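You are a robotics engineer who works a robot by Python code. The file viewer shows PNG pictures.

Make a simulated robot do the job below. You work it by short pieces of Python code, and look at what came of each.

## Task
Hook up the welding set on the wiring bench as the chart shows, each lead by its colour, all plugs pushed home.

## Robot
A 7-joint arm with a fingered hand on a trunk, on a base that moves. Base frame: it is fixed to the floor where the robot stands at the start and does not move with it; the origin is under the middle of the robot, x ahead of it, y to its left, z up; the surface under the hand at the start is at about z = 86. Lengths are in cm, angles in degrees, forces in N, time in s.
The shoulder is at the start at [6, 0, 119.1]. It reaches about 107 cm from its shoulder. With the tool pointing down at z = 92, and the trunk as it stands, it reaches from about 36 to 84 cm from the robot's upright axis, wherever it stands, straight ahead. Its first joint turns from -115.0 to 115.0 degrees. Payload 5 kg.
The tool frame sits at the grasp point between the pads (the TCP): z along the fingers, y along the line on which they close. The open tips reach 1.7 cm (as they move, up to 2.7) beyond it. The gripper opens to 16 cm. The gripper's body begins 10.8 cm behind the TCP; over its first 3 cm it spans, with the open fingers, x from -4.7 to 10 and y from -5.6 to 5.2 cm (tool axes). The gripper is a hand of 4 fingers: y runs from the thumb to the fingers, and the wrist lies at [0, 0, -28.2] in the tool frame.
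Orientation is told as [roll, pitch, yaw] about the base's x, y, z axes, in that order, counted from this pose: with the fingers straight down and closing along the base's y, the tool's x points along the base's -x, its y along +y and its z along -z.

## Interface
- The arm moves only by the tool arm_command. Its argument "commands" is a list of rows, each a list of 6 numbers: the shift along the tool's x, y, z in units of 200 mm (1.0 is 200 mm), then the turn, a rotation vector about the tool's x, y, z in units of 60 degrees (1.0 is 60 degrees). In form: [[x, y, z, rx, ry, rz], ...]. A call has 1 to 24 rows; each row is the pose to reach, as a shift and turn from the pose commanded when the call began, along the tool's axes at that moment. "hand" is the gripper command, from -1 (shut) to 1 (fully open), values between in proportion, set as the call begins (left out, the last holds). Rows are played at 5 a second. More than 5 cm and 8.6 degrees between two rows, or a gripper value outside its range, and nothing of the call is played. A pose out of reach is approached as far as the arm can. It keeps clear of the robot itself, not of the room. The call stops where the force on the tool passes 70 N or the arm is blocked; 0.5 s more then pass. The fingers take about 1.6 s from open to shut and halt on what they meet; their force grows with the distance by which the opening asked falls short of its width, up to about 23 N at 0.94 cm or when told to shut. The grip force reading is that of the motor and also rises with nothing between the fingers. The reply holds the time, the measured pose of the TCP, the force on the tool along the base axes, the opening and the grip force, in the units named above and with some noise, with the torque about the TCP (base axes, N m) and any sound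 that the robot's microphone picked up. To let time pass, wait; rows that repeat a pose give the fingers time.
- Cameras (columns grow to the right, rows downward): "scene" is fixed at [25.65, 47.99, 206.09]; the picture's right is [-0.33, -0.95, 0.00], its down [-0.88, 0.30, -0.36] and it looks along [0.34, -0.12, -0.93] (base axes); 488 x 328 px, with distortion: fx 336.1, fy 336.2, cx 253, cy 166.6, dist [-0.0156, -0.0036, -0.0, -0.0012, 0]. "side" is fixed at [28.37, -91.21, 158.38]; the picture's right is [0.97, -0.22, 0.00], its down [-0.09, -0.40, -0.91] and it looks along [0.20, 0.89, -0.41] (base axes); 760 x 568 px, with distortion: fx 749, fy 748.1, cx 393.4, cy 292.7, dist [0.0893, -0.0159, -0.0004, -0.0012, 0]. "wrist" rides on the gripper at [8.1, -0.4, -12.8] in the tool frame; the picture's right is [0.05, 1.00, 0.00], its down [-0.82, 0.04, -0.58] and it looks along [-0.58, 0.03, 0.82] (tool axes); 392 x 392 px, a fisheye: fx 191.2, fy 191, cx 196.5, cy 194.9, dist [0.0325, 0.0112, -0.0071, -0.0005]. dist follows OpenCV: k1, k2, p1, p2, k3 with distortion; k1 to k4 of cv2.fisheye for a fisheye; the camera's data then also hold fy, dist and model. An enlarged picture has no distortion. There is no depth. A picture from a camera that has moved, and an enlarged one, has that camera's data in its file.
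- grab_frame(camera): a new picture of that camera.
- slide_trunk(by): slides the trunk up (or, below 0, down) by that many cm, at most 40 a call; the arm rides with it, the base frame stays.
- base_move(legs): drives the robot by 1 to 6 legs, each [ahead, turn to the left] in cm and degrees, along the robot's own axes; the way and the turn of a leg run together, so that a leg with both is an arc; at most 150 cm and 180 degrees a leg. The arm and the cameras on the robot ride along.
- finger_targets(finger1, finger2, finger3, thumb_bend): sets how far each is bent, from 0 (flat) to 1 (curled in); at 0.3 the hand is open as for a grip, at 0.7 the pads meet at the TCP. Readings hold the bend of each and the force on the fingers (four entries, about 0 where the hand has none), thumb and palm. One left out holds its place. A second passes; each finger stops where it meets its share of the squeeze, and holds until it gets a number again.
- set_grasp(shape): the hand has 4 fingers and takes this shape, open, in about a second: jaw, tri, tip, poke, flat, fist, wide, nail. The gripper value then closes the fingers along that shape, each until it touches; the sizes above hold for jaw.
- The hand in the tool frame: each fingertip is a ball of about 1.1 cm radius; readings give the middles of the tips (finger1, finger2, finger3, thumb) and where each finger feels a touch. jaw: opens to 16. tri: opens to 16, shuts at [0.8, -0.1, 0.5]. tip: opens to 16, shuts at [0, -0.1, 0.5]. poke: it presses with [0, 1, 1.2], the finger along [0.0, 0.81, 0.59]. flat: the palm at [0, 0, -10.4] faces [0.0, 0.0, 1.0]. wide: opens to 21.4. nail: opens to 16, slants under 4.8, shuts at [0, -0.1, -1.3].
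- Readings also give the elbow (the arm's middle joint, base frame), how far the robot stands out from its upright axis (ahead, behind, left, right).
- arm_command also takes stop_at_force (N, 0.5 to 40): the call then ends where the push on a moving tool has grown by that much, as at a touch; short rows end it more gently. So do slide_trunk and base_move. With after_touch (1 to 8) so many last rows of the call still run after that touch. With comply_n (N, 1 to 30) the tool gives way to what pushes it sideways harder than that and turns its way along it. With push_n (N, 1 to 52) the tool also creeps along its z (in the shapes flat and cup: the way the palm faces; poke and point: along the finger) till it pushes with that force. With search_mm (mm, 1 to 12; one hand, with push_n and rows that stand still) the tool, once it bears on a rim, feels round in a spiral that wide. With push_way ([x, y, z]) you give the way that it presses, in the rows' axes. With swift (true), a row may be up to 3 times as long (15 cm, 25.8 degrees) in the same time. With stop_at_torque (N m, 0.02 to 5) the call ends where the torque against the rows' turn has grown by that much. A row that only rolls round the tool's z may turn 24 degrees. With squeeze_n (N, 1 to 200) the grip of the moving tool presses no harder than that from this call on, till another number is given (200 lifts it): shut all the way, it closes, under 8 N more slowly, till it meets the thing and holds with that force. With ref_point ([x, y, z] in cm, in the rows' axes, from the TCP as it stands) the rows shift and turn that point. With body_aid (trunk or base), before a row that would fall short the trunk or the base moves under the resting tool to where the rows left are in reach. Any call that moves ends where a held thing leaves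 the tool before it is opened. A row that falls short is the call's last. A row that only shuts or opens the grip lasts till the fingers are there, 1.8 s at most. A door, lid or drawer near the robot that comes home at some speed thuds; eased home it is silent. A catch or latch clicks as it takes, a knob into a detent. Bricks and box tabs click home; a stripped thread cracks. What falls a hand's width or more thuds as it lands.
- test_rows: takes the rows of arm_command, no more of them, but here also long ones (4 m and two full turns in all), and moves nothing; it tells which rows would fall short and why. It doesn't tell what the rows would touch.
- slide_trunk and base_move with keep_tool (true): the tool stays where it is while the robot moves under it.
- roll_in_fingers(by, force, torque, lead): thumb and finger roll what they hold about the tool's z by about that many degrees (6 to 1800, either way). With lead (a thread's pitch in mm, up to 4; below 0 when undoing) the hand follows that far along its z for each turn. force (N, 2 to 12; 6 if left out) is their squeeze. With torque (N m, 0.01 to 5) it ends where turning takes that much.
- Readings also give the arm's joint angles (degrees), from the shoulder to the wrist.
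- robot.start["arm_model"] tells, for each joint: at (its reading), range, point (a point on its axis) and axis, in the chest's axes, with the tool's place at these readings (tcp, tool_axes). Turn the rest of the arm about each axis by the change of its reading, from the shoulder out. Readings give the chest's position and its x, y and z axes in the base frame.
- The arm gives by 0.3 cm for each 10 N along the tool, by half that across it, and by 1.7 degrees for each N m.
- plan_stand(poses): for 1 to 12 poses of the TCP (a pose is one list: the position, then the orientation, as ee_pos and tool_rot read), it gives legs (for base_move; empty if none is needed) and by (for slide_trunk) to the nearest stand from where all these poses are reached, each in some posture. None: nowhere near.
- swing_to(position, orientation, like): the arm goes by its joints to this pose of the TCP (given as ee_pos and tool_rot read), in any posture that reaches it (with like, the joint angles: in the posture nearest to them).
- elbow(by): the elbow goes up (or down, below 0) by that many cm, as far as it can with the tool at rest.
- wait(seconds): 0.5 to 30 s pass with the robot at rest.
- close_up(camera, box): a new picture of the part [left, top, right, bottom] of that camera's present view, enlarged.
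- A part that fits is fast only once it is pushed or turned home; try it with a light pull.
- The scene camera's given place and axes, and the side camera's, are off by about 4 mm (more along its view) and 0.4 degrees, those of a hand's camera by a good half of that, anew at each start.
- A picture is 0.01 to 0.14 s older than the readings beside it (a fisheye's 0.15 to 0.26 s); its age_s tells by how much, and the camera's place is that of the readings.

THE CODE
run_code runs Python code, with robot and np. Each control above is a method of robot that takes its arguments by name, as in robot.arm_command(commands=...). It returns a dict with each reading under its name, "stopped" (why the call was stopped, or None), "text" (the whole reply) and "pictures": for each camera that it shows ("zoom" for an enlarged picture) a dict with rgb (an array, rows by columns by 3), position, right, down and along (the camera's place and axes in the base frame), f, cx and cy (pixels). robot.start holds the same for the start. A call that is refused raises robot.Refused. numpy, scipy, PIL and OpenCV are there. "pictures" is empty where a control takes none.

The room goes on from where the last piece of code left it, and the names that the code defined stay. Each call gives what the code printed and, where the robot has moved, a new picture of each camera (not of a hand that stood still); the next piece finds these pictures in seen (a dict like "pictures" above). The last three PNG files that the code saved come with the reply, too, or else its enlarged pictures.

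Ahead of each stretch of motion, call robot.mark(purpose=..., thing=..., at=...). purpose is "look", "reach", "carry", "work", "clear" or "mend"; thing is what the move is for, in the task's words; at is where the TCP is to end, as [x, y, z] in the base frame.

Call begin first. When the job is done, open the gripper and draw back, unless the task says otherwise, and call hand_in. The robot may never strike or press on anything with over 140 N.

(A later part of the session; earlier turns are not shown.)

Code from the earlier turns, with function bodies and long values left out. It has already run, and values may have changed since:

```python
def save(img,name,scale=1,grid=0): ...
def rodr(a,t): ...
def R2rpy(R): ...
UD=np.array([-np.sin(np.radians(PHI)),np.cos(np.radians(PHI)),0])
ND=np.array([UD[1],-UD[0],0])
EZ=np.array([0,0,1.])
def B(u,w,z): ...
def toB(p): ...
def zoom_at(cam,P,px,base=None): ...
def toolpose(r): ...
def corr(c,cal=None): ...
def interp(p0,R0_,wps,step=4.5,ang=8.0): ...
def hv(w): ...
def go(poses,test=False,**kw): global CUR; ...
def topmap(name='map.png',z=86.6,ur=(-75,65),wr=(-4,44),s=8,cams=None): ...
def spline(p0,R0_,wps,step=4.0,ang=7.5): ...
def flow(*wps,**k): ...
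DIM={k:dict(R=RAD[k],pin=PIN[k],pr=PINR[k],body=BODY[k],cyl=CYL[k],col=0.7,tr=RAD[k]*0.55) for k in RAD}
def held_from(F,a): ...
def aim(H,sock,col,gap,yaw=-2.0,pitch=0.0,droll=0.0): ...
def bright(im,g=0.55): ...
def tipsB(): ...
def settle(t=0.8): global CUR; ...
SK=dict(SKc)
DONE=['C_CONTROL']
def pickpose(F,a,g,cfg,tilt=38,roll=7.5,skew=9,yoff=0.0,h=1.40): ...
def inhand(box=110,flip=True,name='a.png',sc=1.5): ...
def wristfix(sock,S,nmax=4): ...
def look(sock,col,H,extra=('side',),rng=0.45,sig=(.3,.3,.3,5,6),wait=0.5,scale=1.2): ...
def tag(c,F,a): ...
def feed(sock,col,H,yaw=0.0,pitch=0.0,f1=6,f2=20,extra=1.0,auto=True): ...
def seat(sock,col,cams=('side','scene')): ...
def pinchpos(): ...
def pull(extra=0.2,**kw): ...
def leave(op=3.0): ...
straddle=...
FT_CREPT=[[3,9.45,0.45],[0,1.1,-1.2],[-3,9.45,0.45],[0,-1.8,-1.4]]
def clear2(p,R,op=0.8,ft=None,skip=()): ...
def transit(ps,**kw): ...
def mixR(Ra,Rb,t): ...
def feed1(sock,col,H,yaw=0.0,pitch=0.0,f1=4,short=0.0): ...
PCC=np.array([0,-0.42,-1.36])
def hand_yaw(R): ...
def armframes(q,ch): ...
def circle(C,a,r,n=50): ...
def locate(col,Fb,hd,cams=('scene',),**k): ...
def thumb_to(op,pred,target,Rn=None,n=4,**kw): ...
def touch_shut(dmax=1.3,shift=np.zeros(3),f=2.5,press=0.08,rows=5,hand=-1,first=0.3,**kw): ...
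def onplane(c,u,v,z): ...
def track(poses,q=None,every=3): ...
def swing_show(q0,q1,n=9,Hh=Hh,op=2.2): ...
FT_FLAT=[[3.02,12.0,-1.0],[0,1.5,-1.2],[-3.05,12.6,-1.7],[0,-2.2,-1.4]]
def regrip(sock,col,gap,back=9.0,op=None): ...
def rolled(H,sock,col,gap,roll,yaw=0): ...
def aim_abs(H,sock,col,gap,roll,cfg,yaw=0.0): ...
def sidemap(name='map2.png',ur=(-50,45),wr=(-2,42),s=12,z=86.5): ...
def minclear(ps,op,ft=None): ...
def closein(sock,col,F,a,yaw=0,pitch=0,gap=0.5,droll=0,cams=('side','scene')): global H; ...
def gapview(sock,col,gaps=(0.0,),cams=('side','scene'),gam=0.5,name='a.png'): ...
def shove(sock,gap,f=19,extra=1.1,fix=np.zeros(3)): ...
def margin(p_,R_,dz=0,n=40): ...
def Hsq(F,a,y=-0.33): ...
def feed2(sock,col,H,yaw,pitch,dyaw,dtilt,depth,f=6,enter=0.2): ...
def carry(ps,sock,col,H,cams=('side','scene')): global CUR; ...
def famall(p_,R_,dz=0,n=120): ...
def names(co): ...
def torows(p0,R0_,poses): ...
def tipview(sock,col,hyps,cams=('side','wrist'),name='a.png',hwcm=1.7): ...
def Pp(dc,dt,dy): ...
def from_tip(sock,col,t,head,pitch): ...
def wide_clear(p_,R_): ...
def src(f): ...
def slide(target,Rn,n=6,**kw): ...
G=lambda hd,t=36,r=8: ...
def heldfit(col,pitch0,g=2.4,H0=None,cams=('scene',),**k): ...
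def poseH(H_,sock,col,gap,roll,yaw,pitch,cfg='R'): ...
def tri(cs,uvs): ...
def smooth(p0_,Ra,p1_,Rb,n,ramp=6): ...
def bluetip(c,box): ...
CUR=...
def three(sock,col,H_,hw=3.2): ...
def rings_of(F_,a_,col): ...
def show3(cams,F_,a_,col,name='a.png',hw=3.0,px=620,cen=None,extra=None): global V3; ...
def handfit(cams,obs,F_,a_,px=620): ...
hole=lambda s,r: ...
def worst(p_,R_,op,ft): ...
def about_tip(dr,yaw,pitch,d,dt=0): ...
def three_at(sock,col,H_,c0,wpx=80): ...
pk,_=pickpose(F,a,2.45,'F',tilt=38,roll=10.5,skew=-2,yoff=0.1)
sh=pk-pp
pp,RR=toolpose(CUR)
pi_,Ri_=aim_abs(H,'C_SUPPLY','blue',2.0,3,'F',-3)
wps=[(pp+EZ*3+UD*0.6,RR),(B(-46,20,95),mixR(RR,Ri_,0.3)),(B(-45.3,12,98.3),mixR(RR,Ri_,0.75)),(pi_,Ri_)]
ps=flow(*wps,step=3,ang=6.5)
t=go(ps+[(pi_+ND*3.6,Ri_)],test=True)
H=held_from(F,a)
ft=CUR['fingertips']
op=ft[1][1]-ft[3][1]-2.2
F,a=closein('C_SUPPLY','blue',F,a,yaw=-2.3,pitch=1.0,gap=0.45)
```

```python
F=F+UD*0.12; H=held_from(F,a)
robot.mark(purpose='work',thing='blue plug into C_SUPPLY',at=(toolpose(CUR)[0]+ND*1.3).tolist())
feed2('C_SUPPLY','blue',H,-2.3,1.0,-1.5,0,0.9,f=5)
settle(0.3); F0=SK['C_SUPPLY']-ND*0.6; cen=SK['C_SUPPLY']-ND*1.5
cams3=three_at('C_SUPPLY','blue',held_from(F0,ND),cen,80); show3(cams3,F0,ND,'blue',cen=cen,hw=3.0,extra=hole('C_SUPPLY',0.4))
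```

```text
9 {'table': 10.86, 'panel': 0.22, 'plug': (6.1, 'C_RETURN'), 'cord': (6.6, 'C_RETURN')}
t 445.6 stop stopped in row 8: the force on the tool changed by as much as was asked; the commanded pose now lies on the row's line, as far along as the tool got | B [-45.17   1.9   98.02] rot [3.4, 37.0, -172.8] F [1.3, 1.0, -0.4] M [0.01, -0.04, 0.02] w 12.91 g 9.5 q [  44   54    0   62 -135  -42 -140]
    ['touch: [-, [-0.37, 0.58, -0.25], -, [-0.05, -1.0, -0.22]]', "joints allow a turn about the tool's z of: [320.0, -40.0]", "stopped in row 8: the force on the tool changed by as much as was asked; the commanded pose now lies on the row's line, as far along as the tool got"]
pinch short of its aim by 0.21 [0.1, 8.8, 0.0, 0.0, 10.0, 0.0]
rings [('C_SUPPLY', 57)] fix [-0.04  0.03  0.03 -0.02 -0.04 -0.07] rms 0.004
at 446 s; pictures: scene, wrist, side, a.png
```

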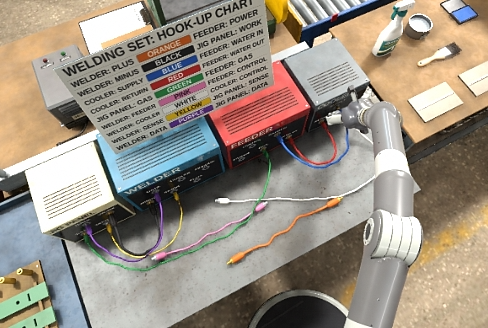

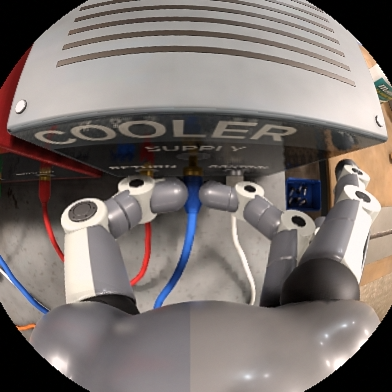

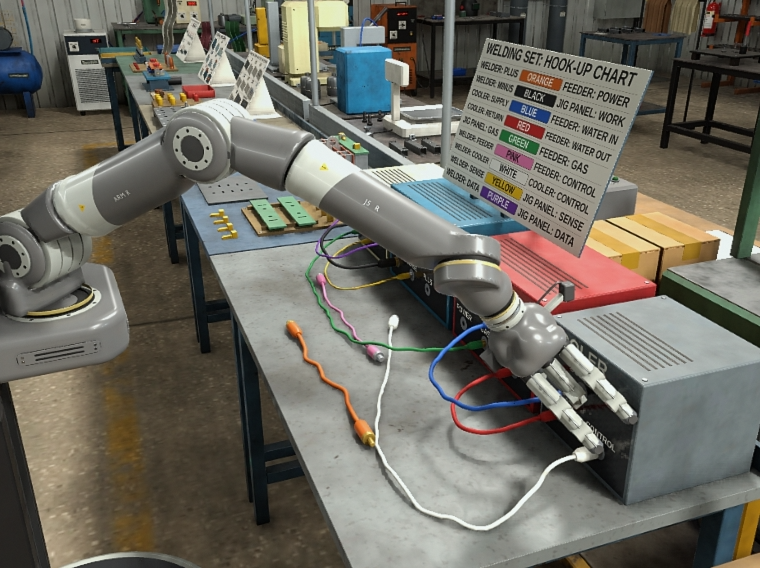

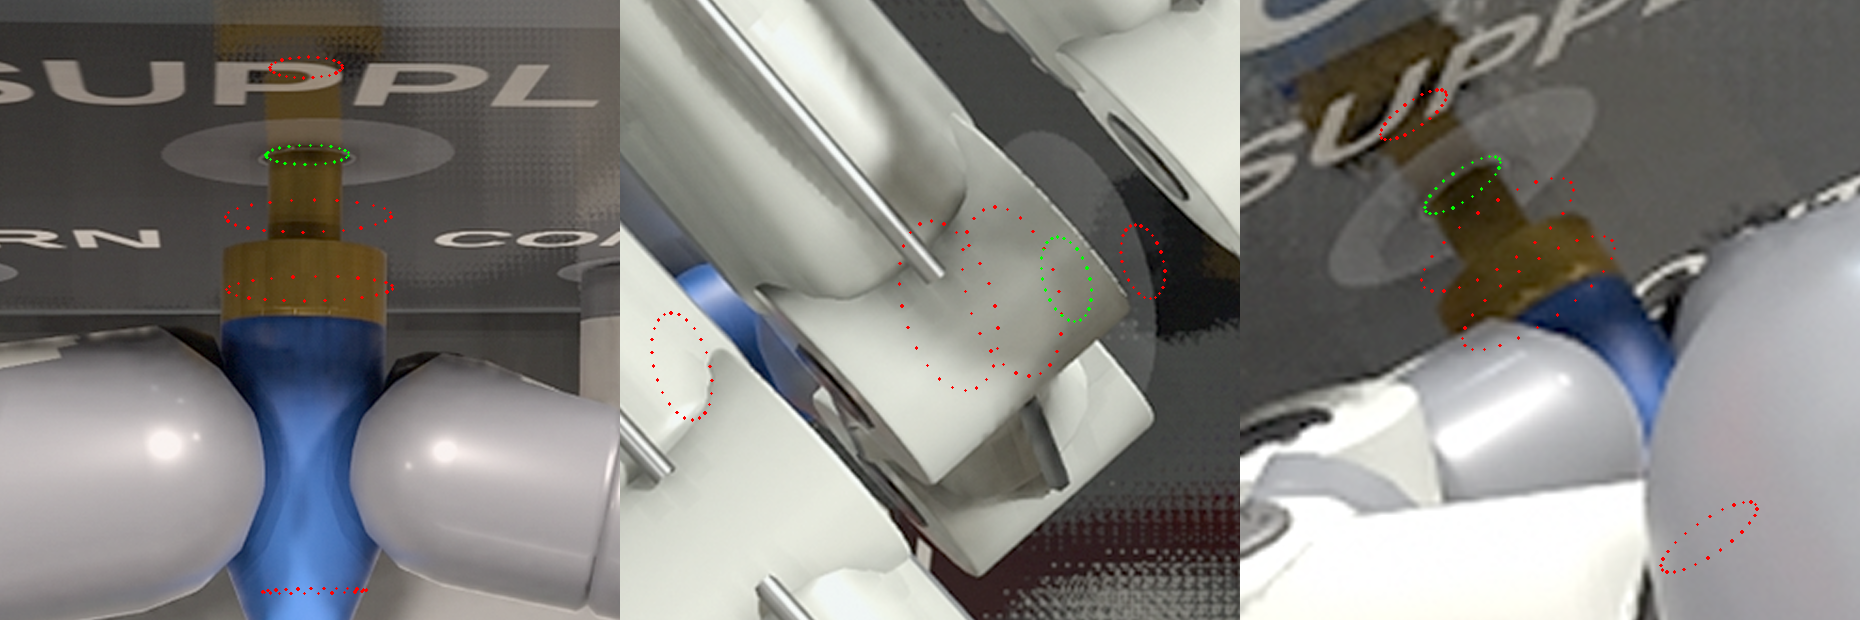

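```python
def regrip2(sock,col,gap,back=10.0,op=None,droop=0.25,extra=0.35):
    D=DIM[col]; p,R=toolpose(CUR); ax=np.cross(R[:,1],ND); ax/=np.linalg.norm(ax); Rn=rodr(ax,-np.radians(back-hand_yaw(R)))@R
    c=SK[sock]-ND*(gap+D['cyl']+extra)-EZ*droop; c_now=p+R@PCC; d=c-c_now; ps=[(p,R)]*2
    for t,tr,tl in ((0.4,0.3,0.15),(0.75,0.6,0.5),(0.95,0.85,0.85),(1,1,1)):
        Rt=mixR(R,Rn,tr); ps.append((c_now+ND*(d@ND)*t+(d-ND*(d@ND))*tl-Rt@PCC,Rt))
    op=op or 2*D['R']+1.2
    print('way',minclear(ps[2:],op),'home',clear2(ps[-1][0]+ND*(gap+0.15)+EZ*droop,Rn,0.7,FT_CREPT),round(hand_yaw(Rn),1))
    t=go(ps+[(ps[-1][0]+ND*(gap+1),Rn)],test=True)
    if not t.startswith('every'): print(t[:200]); return
    go(ps,hand=hv(op)); settle(0.3); p,R=toolpose(CUR); print('pinch - axis',toB(p+R@PCC)-toB(SK[sock]),'wanted w',gap+D['cyl']+extra)
def shove2(sock,gap,fix,rise,f=21,extra=1.1):
    pp,RR=toolpose(CUR); p1=pp+fix; p2=p1+rise+ND*0.08
    ps=[(pp+(p1-pp)*min(1,(i+1)/2)+ND*0.005*i,RR) for i in range(4)]+[((p1+p2)/2,RR),(p2,RR)]+interp(p2,RR,[(p2+ND*(gap+extra),RR,0.2)])
    go(ps,hand=-1,stop_at_force=f); print('went',toB(CUR['ee_pos'])-toB(pp),CUR['finger forces'],CUR['fingertips']); return 'snap' in CUR['text']
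robot.mark(purpose='work',thing='blue plug home in C_SUPPLY',at=(toolpose(CUR)[0]).tolist())
regrip2('C_SUPPLY','blue',1.0)
F0=SK['C_SUPPLY']-ND*1.0; cen=SK['C_SUPPLY']-ND*2.6
cams3=three_at('C_SUPPLY','blue',held_from(F0,ND),cen,90); show3(cams3,F0,ND,'blue',cen=cen,hw=3.4,extra=hole('C_SUPPLY',0.4))
```

```text
way {'table': 9.38, 'panel': 1.14, 'plug': (4.8, 'C_RETURN'), 'cord': (5.2, 'C_RETURN')} home {'table': 8.14, 'panel': 0.15, 'plug': (4.5, 'C_CONTROL'), 'cord': (4.5, 'C_CONTROL')} 10.0
t 448.4 stop None | B [-45.61   3.24  96.84] rot [3.4, 37.4, -179.7] F [0.9, 0.9, 0.2] M [0.01, -0.01, -0.01] w 2.83 g 0.0 q [  42   52   -2   68 -135  -35 -139]
    ['touch: [-, -, -, [0.24, -1.56, -0.99]]', "joints allow a turn about the tool's z of: [320.0, -50.0]"]
pinch - axis [-0.14  4.37 -0.2 ] wanted w 4.1499999999999995
rings [('C_SUPPLY', 60)] fix [-0.12 -0.09  0.02  0.06 -0.05 -0.2 ] rms 0.007
at 448 s; pictures: scene, wrist, side, a.png
```

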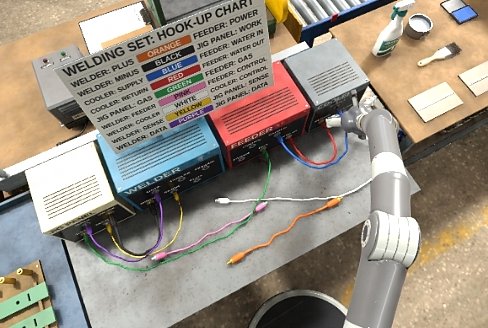

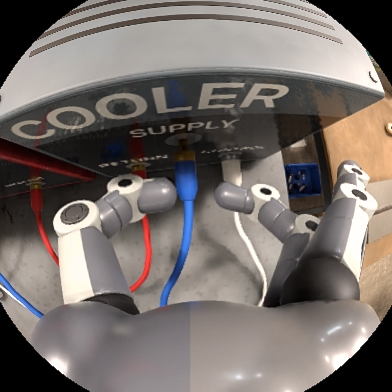

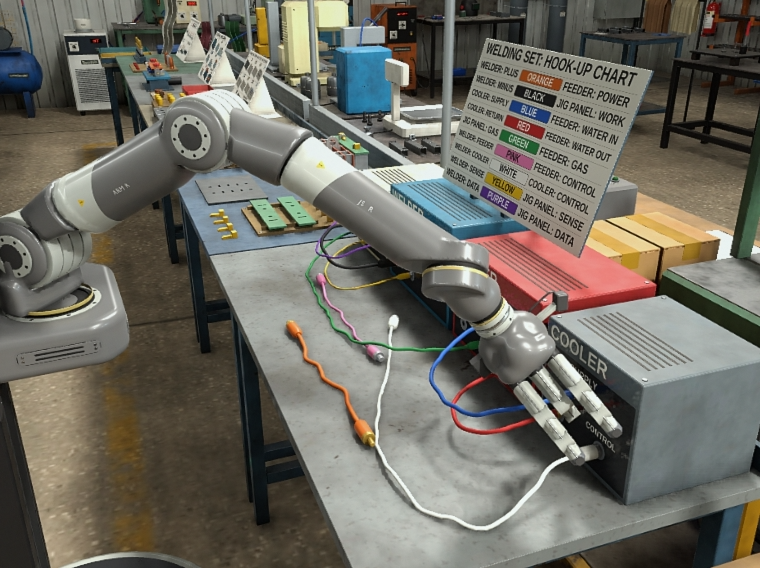

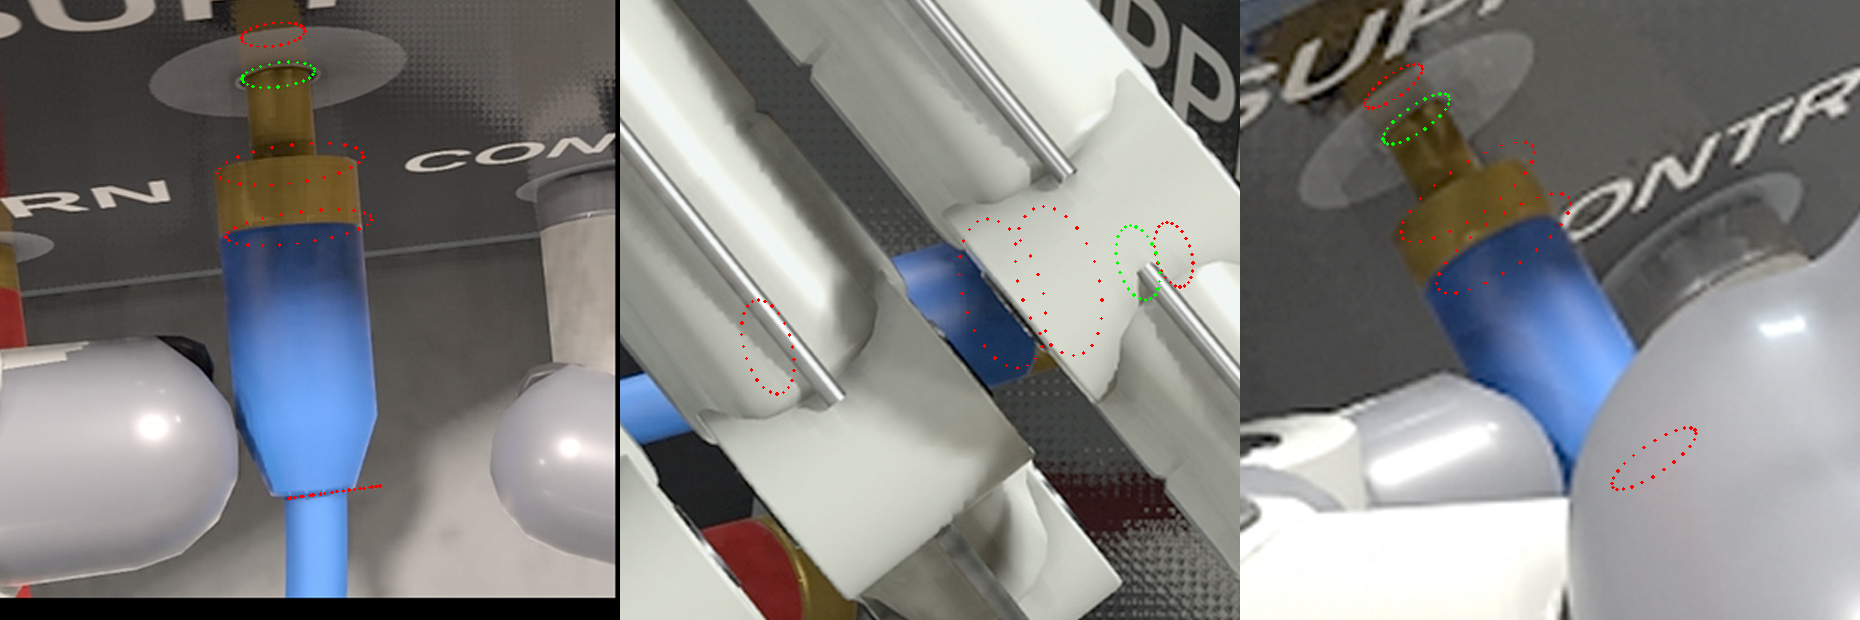

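```python
sn=shove2('C_SUPPLY',1.05,UD*0.13+ND*0.05-EZ*0.05,EZ*0.25); print(sn)
if sn:
    robot.mark(purpose='work',thing='blue plug (light pull to check)',at=(toolpose(CUR)[0]-ND*0.5).tolist()); pull(0.3)
settle(0.2); F0=SK['C_SUPPLY']; cen=SK['C_SUPPLY']-ND*1.8
cams3=three_at('C_SUPPLY','blue',held_from(F0,ND),cen,90); show3(cams3,F0,ND,'blue',cen=cen,hw=3.4)
```

```text
t 453.2 stop stopped in row 15: the force on the tool changed by as much as was asked; the commanded pose now lies on the row's line, as far along as the tool got | B [-45.65   2.31  97.21] rot [3.7, 37.3, -179.1] F [-2.5, -0.4, 3.7] M [-0.02, 0.02, 0.08] w 0.44 g 23.0 q [  41   53   -3   66 -135  -36 -137]
    ['touch: [-, [0.14, 0.2, -0.76], -, [0.31, -1.4, -0.49]]', "joints allow a turn about the tool's z of: [320.0, -50.0]", "stopped in row 15: the force on the tool changed by as much as was asked; the commanded pose now lies on the row's line, as far along as the tool got"]
went [ 0.17 -0.97  0.46] [0.1, 24.4, 0.0, 0.0, 22.4, 0.0] [[3.01, 9.94, 0.3], [0.03, 0.96, -1.25], [-3.03, 10.31, 0.19], [0.0, -2.3, -1.2]]
False
rings [('C_SUPPLY', 49)] fix [ 0.01 -0.    0.05  0.01  0.01 -0.12] rms 0.008
at 453 s; pictures: scene, wrist, side, a.png
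```

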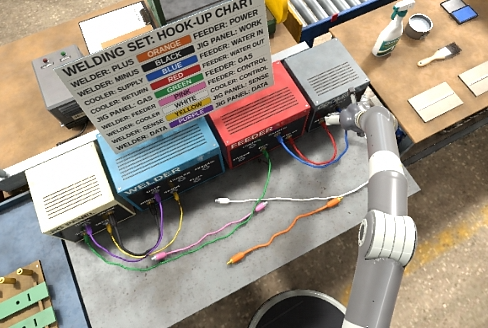

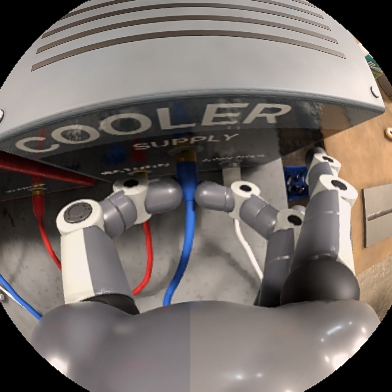

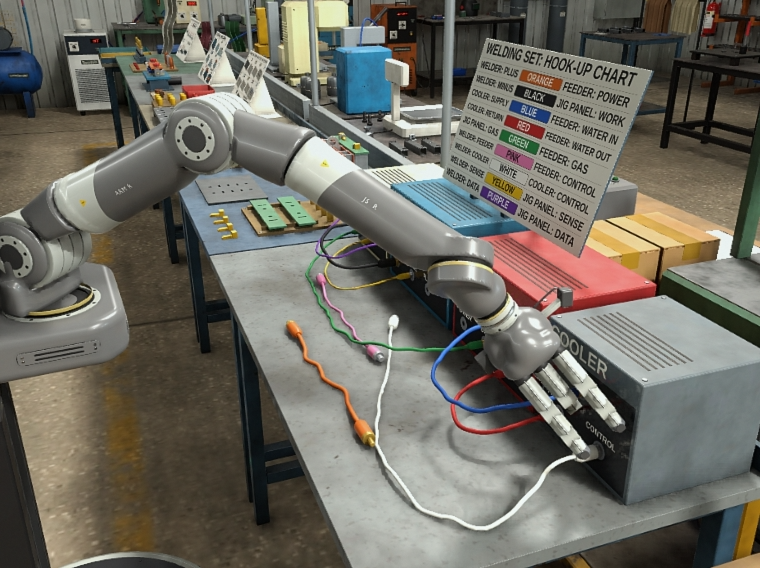

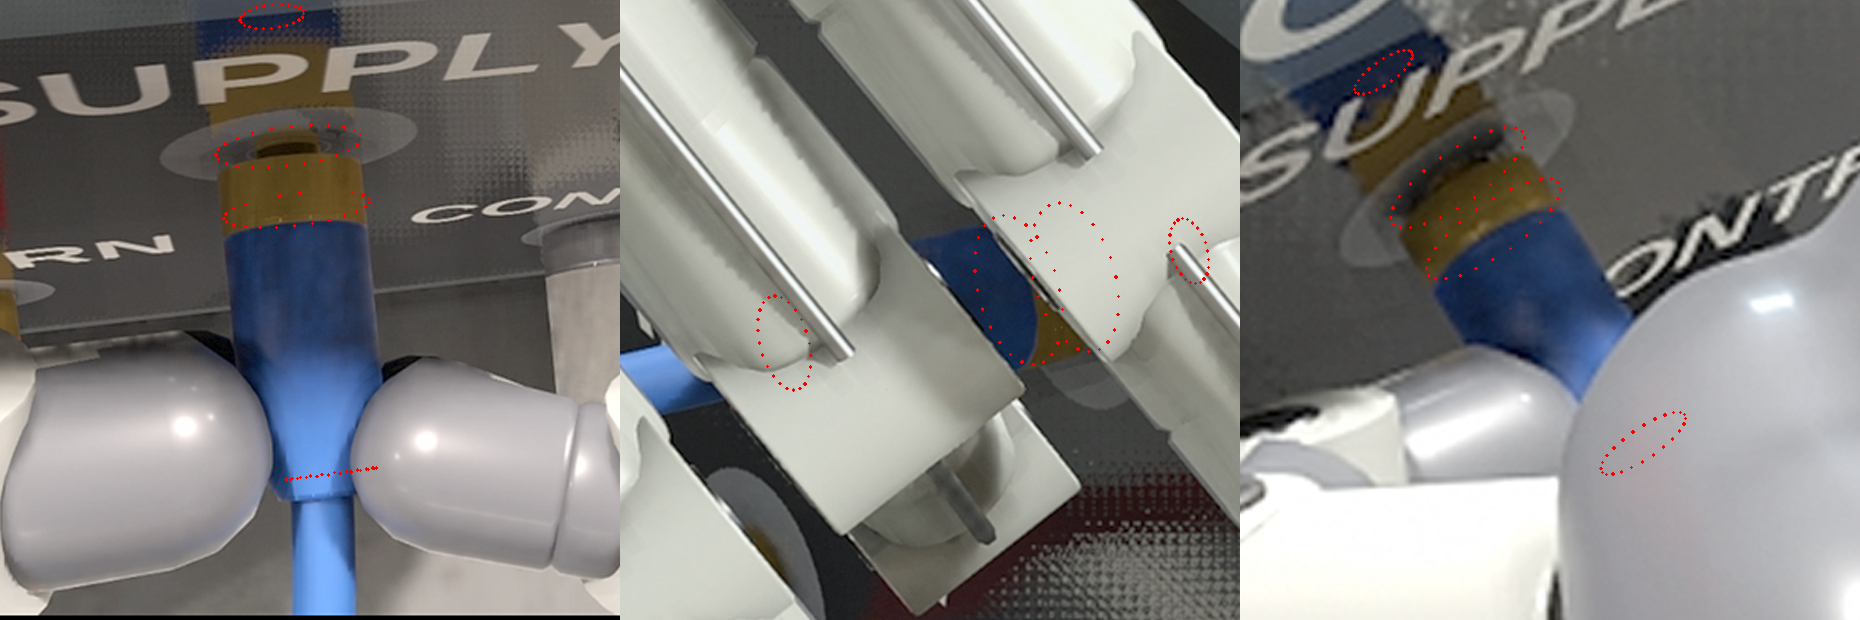

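```python
pp,RR=toolpose(CUR); p1=pp+EZ*0.15-UD*0.05
robot.mark(purpose='work',thing='blue plug home in C_SUPPLY',at=(p1+ND*0.35).tolist())
go([(p1,RR)]+interp(p1,RR,[(p1+ND*1.5,RR,0.18)]),stop_at_force=24); sn='snap' in CUR['text']; print(sn,toB(CUR['ee_pos'])-toB(pp),CUR['finger forces'],CUR['fingertips'])
if sn:
    robot.mark(purpose='work',thing='blue plug (light pull to check)',at=(toolpose(CUR)[0]-ND*0.5).tolist()); pull(0.3)
settle(0.2); cams3=three_at('C_SUPPLY','blue',held_from(F0,ND),cen,90); show3(cams3,F0,ND,'blue',cen=cen,hw=3.4)
```

```text
t 455.8 stop stopped in row 10: the force on the tool changed by as much as was asked; the commanded pose now lies on the row's line, as far along as the tool got | B [-45.62   2.2   97.18] rot [3.8, 37.1, -179.0] F [-7.5, -0.2, 2.4] M [0.01, 0.01, 0.17] w 0.5 g 23.1 q [  40   53   -4   65 -135  -37 -136]
    ['touch: [-, [0.21, 0.18, -0.74], -, [0.46, -1.39, -0.5]]', "joints allow a turn about the tool's z of: [310.0, -50.0]", 'heard: snap', "stopped in row 10: the force on the tool changed by as much as was asked; the commanded pose now lies on the row's line, as far along as the tool got"]
True [ 0.01 -0.16  0.04] [0.0, 25.4, 0.0, 0.1, 24.5, 0.1] [[3.01, 9.94, 0.3], [0.03, 0.96, -1.25], [-3.03, 10.31, 0.19], [0.0, -2.3, -1.2]]
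t 456.6 stop None | B [-45.61   2.29  97.37] rot [3.8, 37.2, -179.6] F [3.9, 0.2, 1.8] M [-0.04, 0.08, 0.05] w 0.34 g 22.9 q [  40   53   -4   66 -135  -36 -136]
    ['mean force: [5.79, -1.17, 1.27]', 'touch: [-, [0.3, 0.26, -0.63], -, [0.29, -1.43, -0.44]]', "joints allow a turn about the tool's z of: [320.0, -50.0]"]
pull: went [0.   0.09 0.19] [0.1, 22.0, 0.0, 0.0, 19.6, 0.0] [0.23, 0.75, 0.18, 0.56]
rings [('C_SUPPLY', 49)] fix [ 0.03  0.01  0.12  0.03  0.02 -0.06] rms 0.007
at 457 s; pictures: scene, wrist, side, a.png
```

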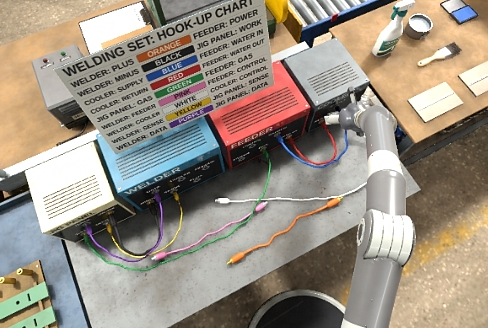

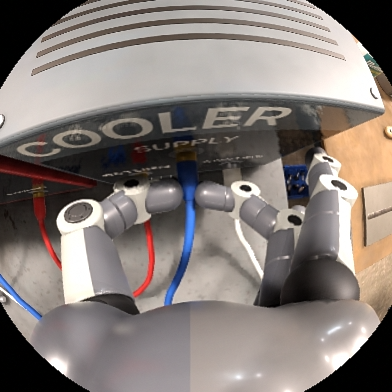

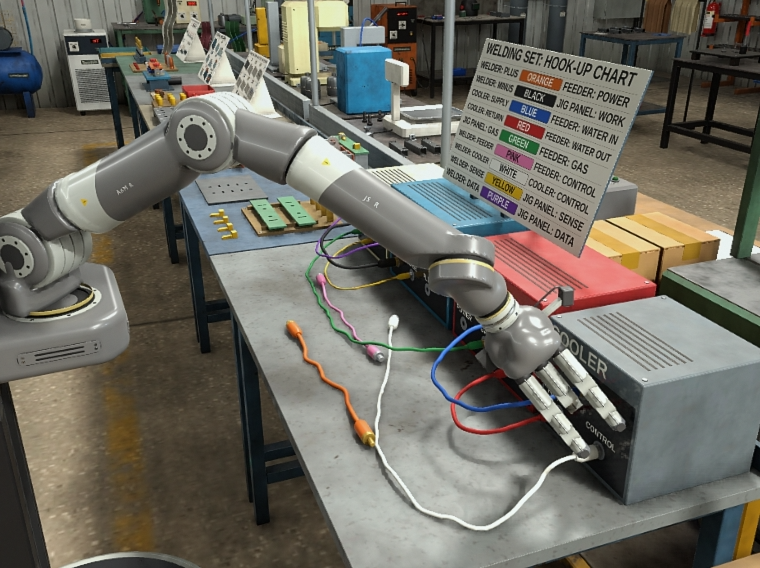

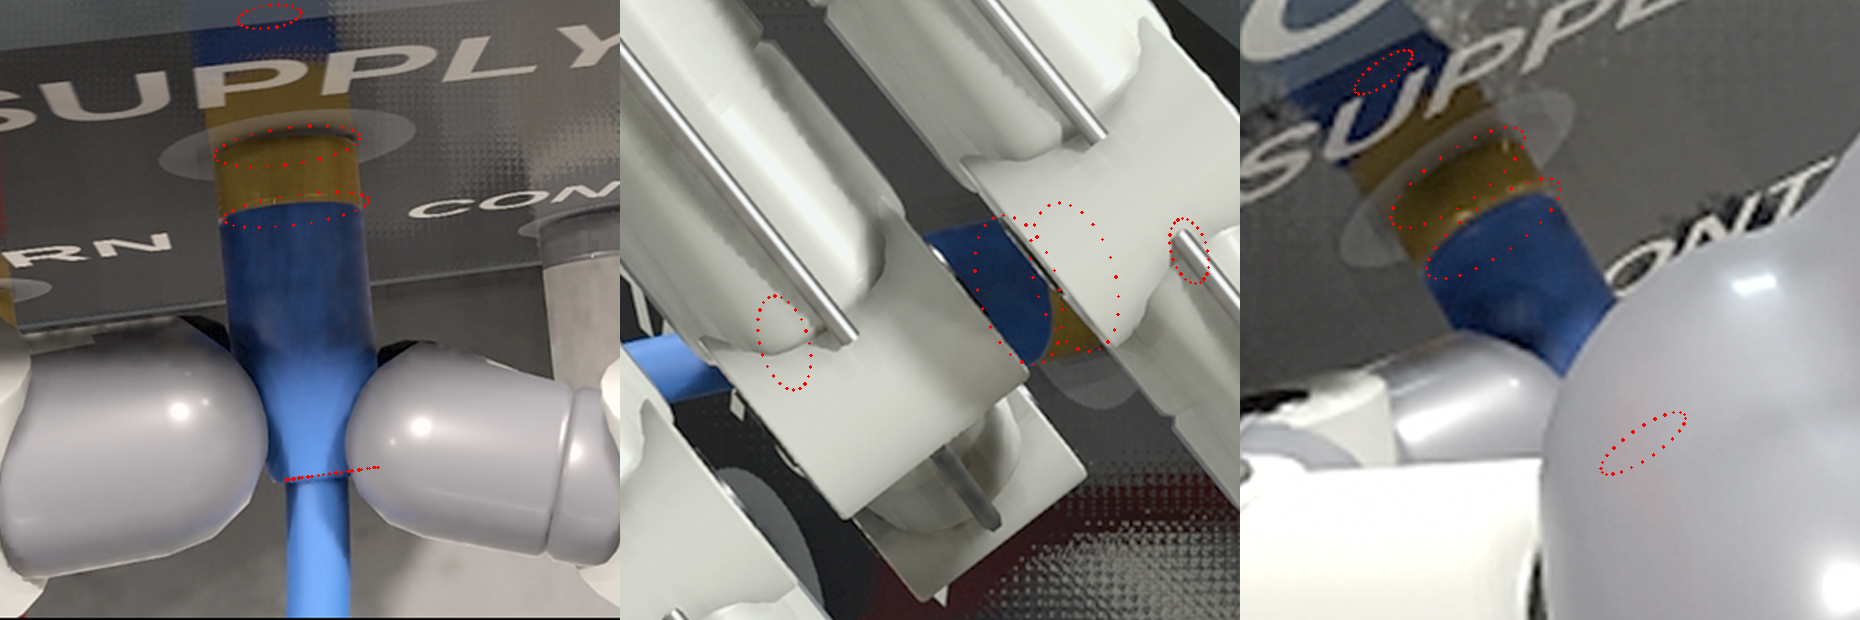

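```python
DONE.append('C_SUPPLY')
topmap('map.png',ur=(-36,26),wr=(-2,38),s=18)
zs=corr(zoom_at('side',B(-3,16,87),170)); save(bright(zs['rgb'],0.8),'b.png',1.4)
zc=corr(zoom_at('scene',B(-3,16,87),100)); save(bright(zc['rgb'],0.8),'c.png',2)
```

```text
at 457 s; pictures: map.png, b.png, c.png
```

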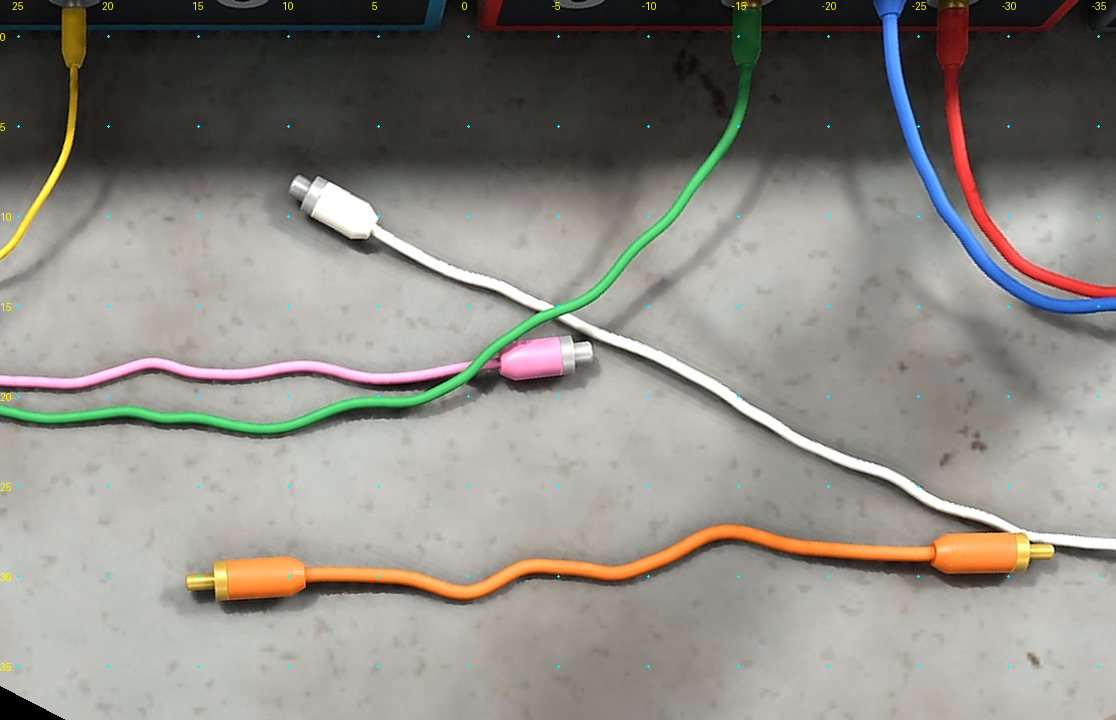

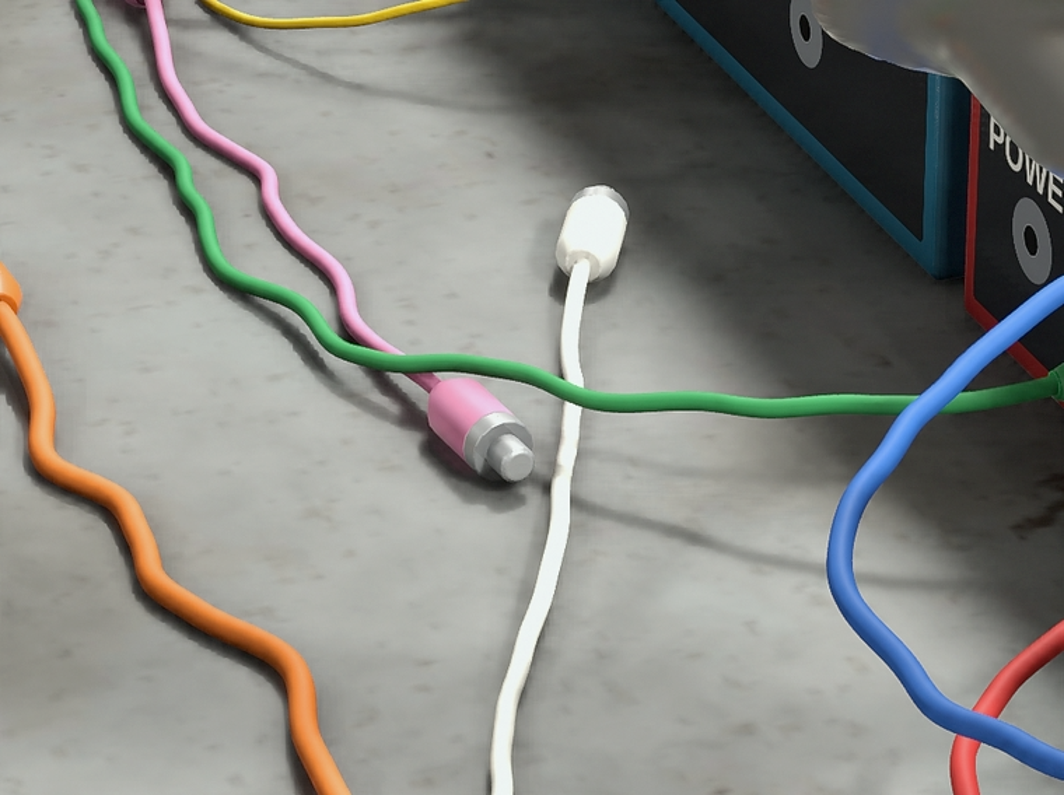

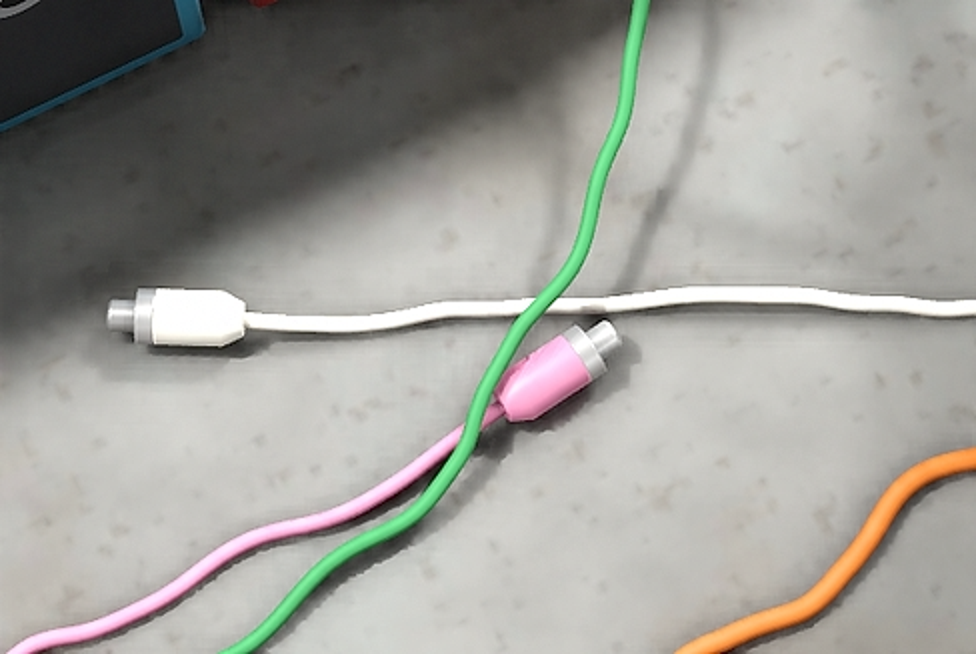

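```python
F,a=locate('orange',(14.0,30.2),90,('scene','side'))
pk,Rk=pickpose(F,a,3.35,'R',tilt=39,roll=8.5,skew=0); print(toB(pk),R2rpy(Rk),clear2(pk,Rk,3.3))
p,R=toolpose(CUR); hold=[(p,R)]*2; w0=(p-ND*1.7+EZ*2.7,R)
wps=[(B(-42,12,103.5),mixR(R,Rk,0.15)),(B(-20,24,103),mixR(R,Rk,0.6)),(pk+EZ*7-UD*3.5,Rk),(pk+EZ*1.7,Rk)]
ps=spline(*w0,wps,step=4.5); print(len(ps)); q=track([w0]+ps); t=go([w0]+ps,test=True); print(t[:150]); print(minclear(ps[1:],3.3))
Hg=(Rk.T@(F-pk),Rk.T@a); print(Hg)
for roll in (8,12,16):
    pi_,Ri_=aim_abs(Hg,'W_PLUS','orange',-1.5,roll,'R',1.5); print(roll,clear2(pi_,Ri_,1.4,FT_FLAT))
```

```text
orange face B [14.1  30.36 87.1 ] head 93.7 pitch 0.0 sd [0.01 0.01 0.01 0.17 0.3 ] n [61, 61] {}
[11.57 30.57 86.72] [ 10.89 -38.49  95.26] {'table': -0.05, 'panel': 20.14, 'plug': (9, ''), 'cord': (9, '')}
18
0 [-45.53   3.92 100.01] [  41   49   -4   69 -135  -37 -137] 0.0
3 [-40.68  13.47 103.5 ] [  33   37  -15   81 -139  -52 -109] 0.0
6 [-31.8   19.36 103.36] [  25   32  -20   88 -140  -65  -82] 0.0
9 [-21.03  23.65 103.04] [  18   28  -21   95 -137  -78  -57] 0.0
12 [ -9.1   27.36 101.22] [  13   25  -19  104 -131  -82  -38] 0.0
15 [ 2.64 30.04 96.97] [   9   27  -14  114 -121  -79  -28] 0.0
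18 [11.57 30.57 88.42] [   6   37   -9  117 -111  -69  -32] 0.0
every row is in reach
fingertips at the last pose, as now bent (base frame): [[29.5, 45.1, 88.0], [38.4, 48.4, 89.7], [28.8, 49.6, 91.9], [41.4, 49.0,
{'table': 1.65, 'panel': 9.05, 'plug': (9, ''), 'cord': (6.9, 'C_SUPPLY')}
(array([-2.23, -0.31,  1.24]), array([-0.78,  0.  ,  0.63]))
8 {'table': 3.99, 'panel': 0.42, 'plug': (1.1, 'W_DATA'), 'cord': (0.8, 'W_SENSE')}
12 {'table': 3.73, 'panel': 0.41, 'plug': (0.7, 'W_DATA'), 'cord': (1.3, 'W_SENSE')}
16 {'table': 3.43, 'panel': 0.4, 'plug': (0.7, 'W_DATA'), 'cord': (1.9, 'W_SENSE')}
at 457 s; pictures: scene, wrist, side, fit.png
```

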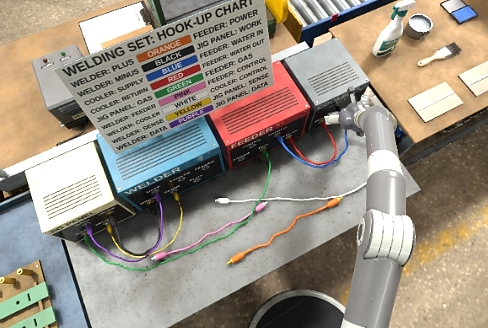

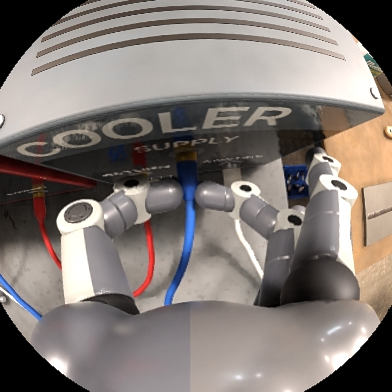

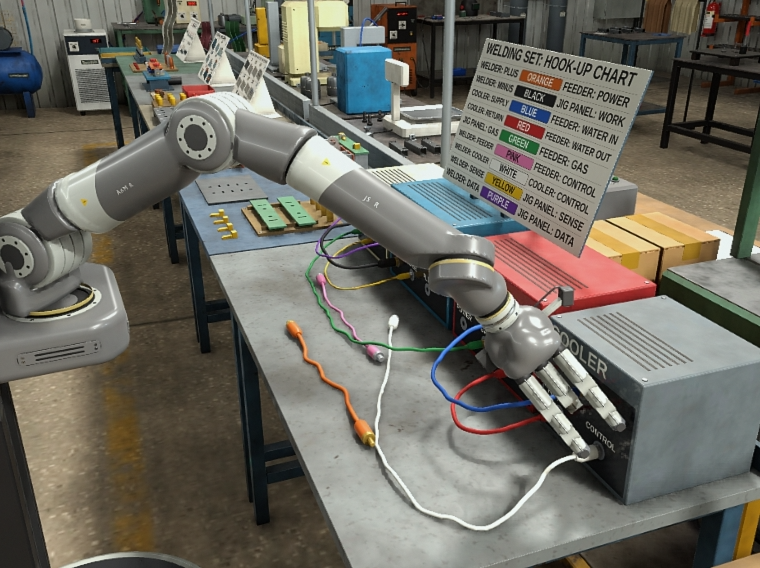

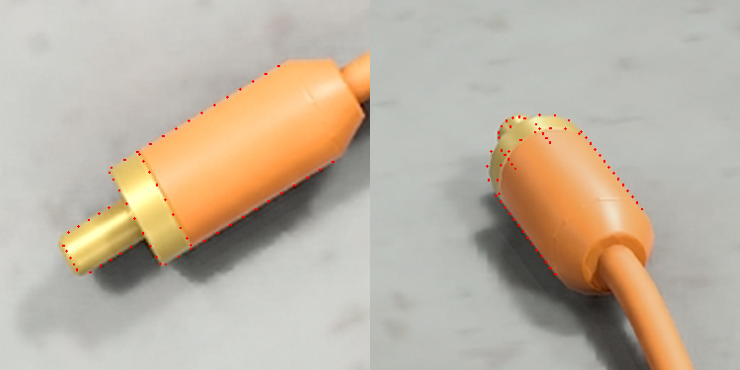

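```python
robot.mark(purpose='clear',thing='blue plug',at=w0[0].tolist())
go(hold+interp(p,R,[(*w0,1.6)]),hand=hv(3.3))
if not CUR['stopped']:
    robot.mark(purpose='reach',thing='orange plug',at=pk.tolist())
    transit(flow(*wps,step=4.5)); print(tipsB().round(2))
    settle(0.3); F,a=locate('orange',toB(F)[:2],93.7,('scene','side')); straddle(F,a,'orange')
    gapview('C_SUPPLY','blue',(0.0,),name='b.png')
```

```text
t 459.0 stop None | B [-45.58   4.18 100.06] rot [3.9, 37.4, -179.7] F [0.1, -0.2, -0.1] M [0.02, 0.01, 0.02] w 3.37 g 0.0 q [  41   49   -4   70 -134  -37 -137]
    ["joints allow a turn about the tool's z of: [320.0, -50.0]"]
t 463.2 stop None | B [11.55 30.73 88.58] rot [11.1, -38.8, 95.3] F [-0.2, 0.1, -0.2] M [0.0, 0.03, -0.03] w 3.33 g 0.1 q [   6   37   -9  117 -111  -69  -32]
    ["joints allow a turn about the tool's z of: [200.0, -170.0]"]
[[ 7.53 42.69 89.45]
 [10.58 33.21 89.92]
 [12.14 42.72 93.46]
 [10.84 27.58 89.14]]
orange face B [14.09 30.34 87.08] head 93.4 pitch -0.3 sd [0.01 0.01 0.02 0.22 0.47] n [61, 51] {}
at 463 s; pictures: scene, wrist, side, fit.png, a.png, b.png
```

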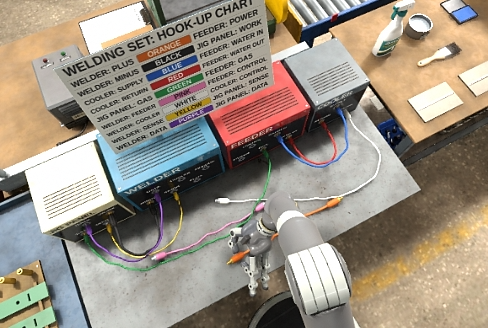

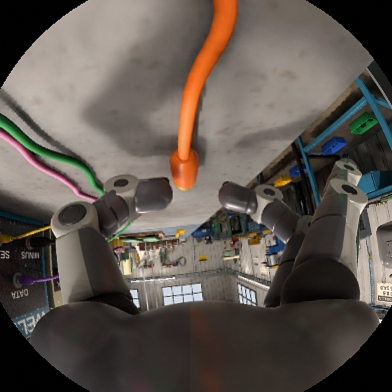

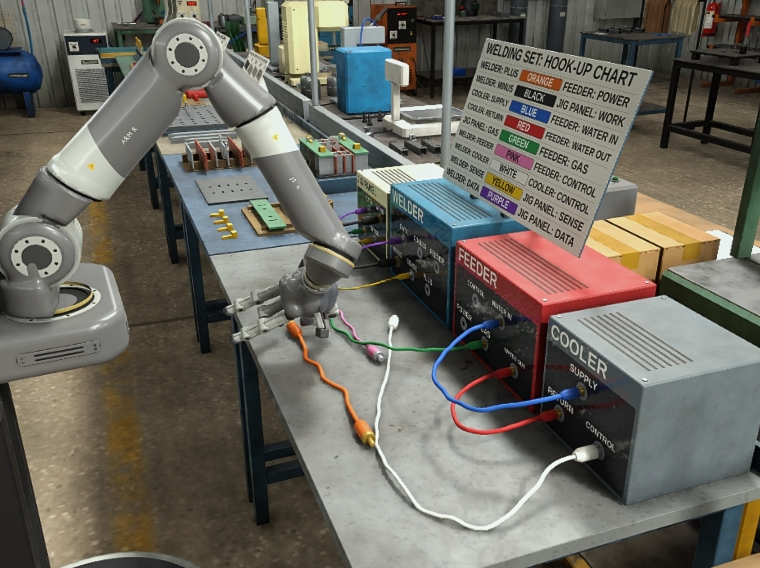

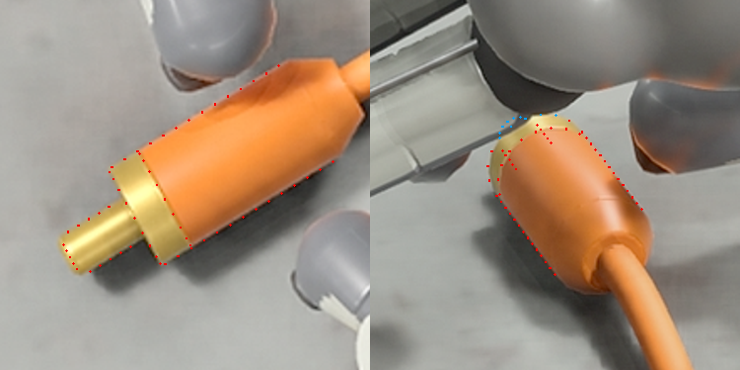

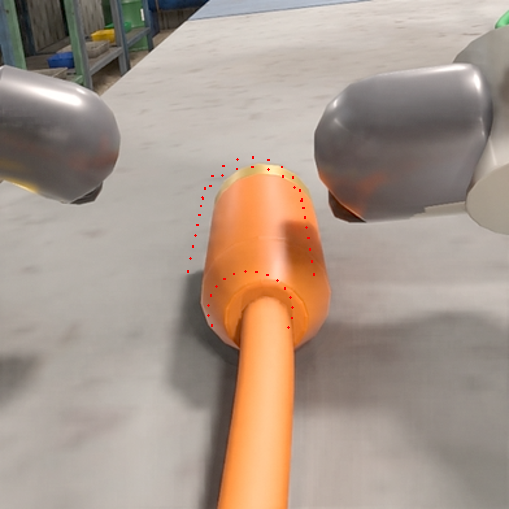

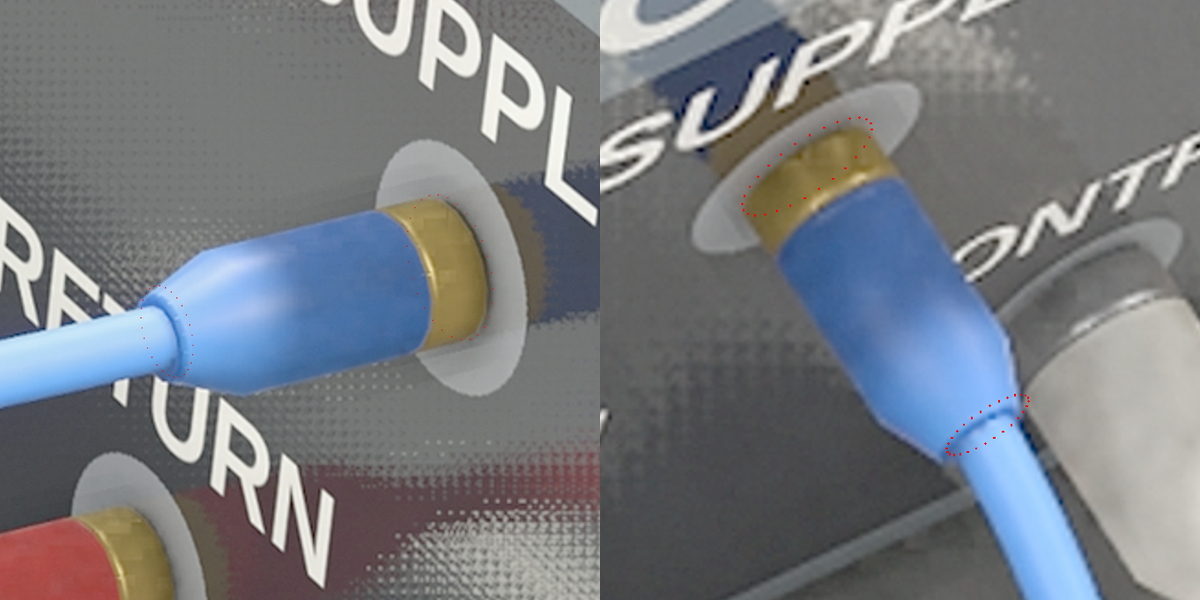

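```python
pk,_=pickpose(F,a,3.35,'R',tilt=39,roll=8.5,skew=0); pp,RR=toolpose(CUR); sh=pk-pp+ND*0.15; sh[2]=0; print(toB(pp+sh)-toB(pp))
touch_shut(dmax=2.6,shift=sh,first=0.8)
settle(0.3); F,a=locate('orange',toB(F)[:2],93.5,('scene','side'))
print(held_from(F,a)); inhand()
```

```text
[-0.03 -0.36  0.  ]
t 465.3 stop stopped in row 8: the force on the tool changed by as much as was asked; the commanded pose now lies on the row's line, as far along as the tool got | B [11.53 30.42 86.62] rot [10.9, -38.6, 95.5] F [0.4, 0.2, 1.5] M [-0.02, -0.03, 0.0] w 3.33 g 0.0 q [   7   39   -8  116 -111  -67  -34]
    ['touch: [-, -, -, [0.76, -3.11, -0.18]]', "joints allow a turn about the tool's z of: [210.0, -170.0]", "stopped in row 8: the force on the tool changed by as much as was asked; the commanded pose now lies on the row's line, as far along as the tool got"]
[87.48 87.96 91.47 87.24] [0.1, 0.0, 0.1, 0.0, 1.4, 0.0]
t 467.4 stop None | B [11.54 30.41 86.58] rot [11.0, -38.6, 95.4] F [0.3, 0.3, 0.8] M [-0.01, 0.0, 0.0] w 1.35 g 22.5 q [   7   40   -8  116 -111  -68  -34]
    ['mean force: [0.24, 0.06, 0.42]', 'touch: [-, [0.0, 0.75, -0.7], -, [-0.1, -1.32, -0.85]]', "joints allow a turn about the tool's z of: [210.0, -170.0]"]
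[[3.05, 10.6, -0.07], [0.01, 1.66, -1.23], [-2.96, 9.95, 0.16], [-0.02, -2.22, -1.33]] [0.0, 18.8, 0.0, 0.1, 17.9, 0.0] [0.16, 0.73, 0.22, 0.55]
[[10.65 31.86 87.76]
 [10.88 28.01 87.28]]
orange face B [14.08 30.34 87.11] head 93.4 pitch -0.0 sd [0.01 0.01 0.03 0.27 0.47] n [50, 5] {}
(array([-2.27, -0.38,  1.28]), array([-0.78, -0.01,  0.63]))
at 467 s; pictures: scene, wrist, side, fit.png, a.png
```

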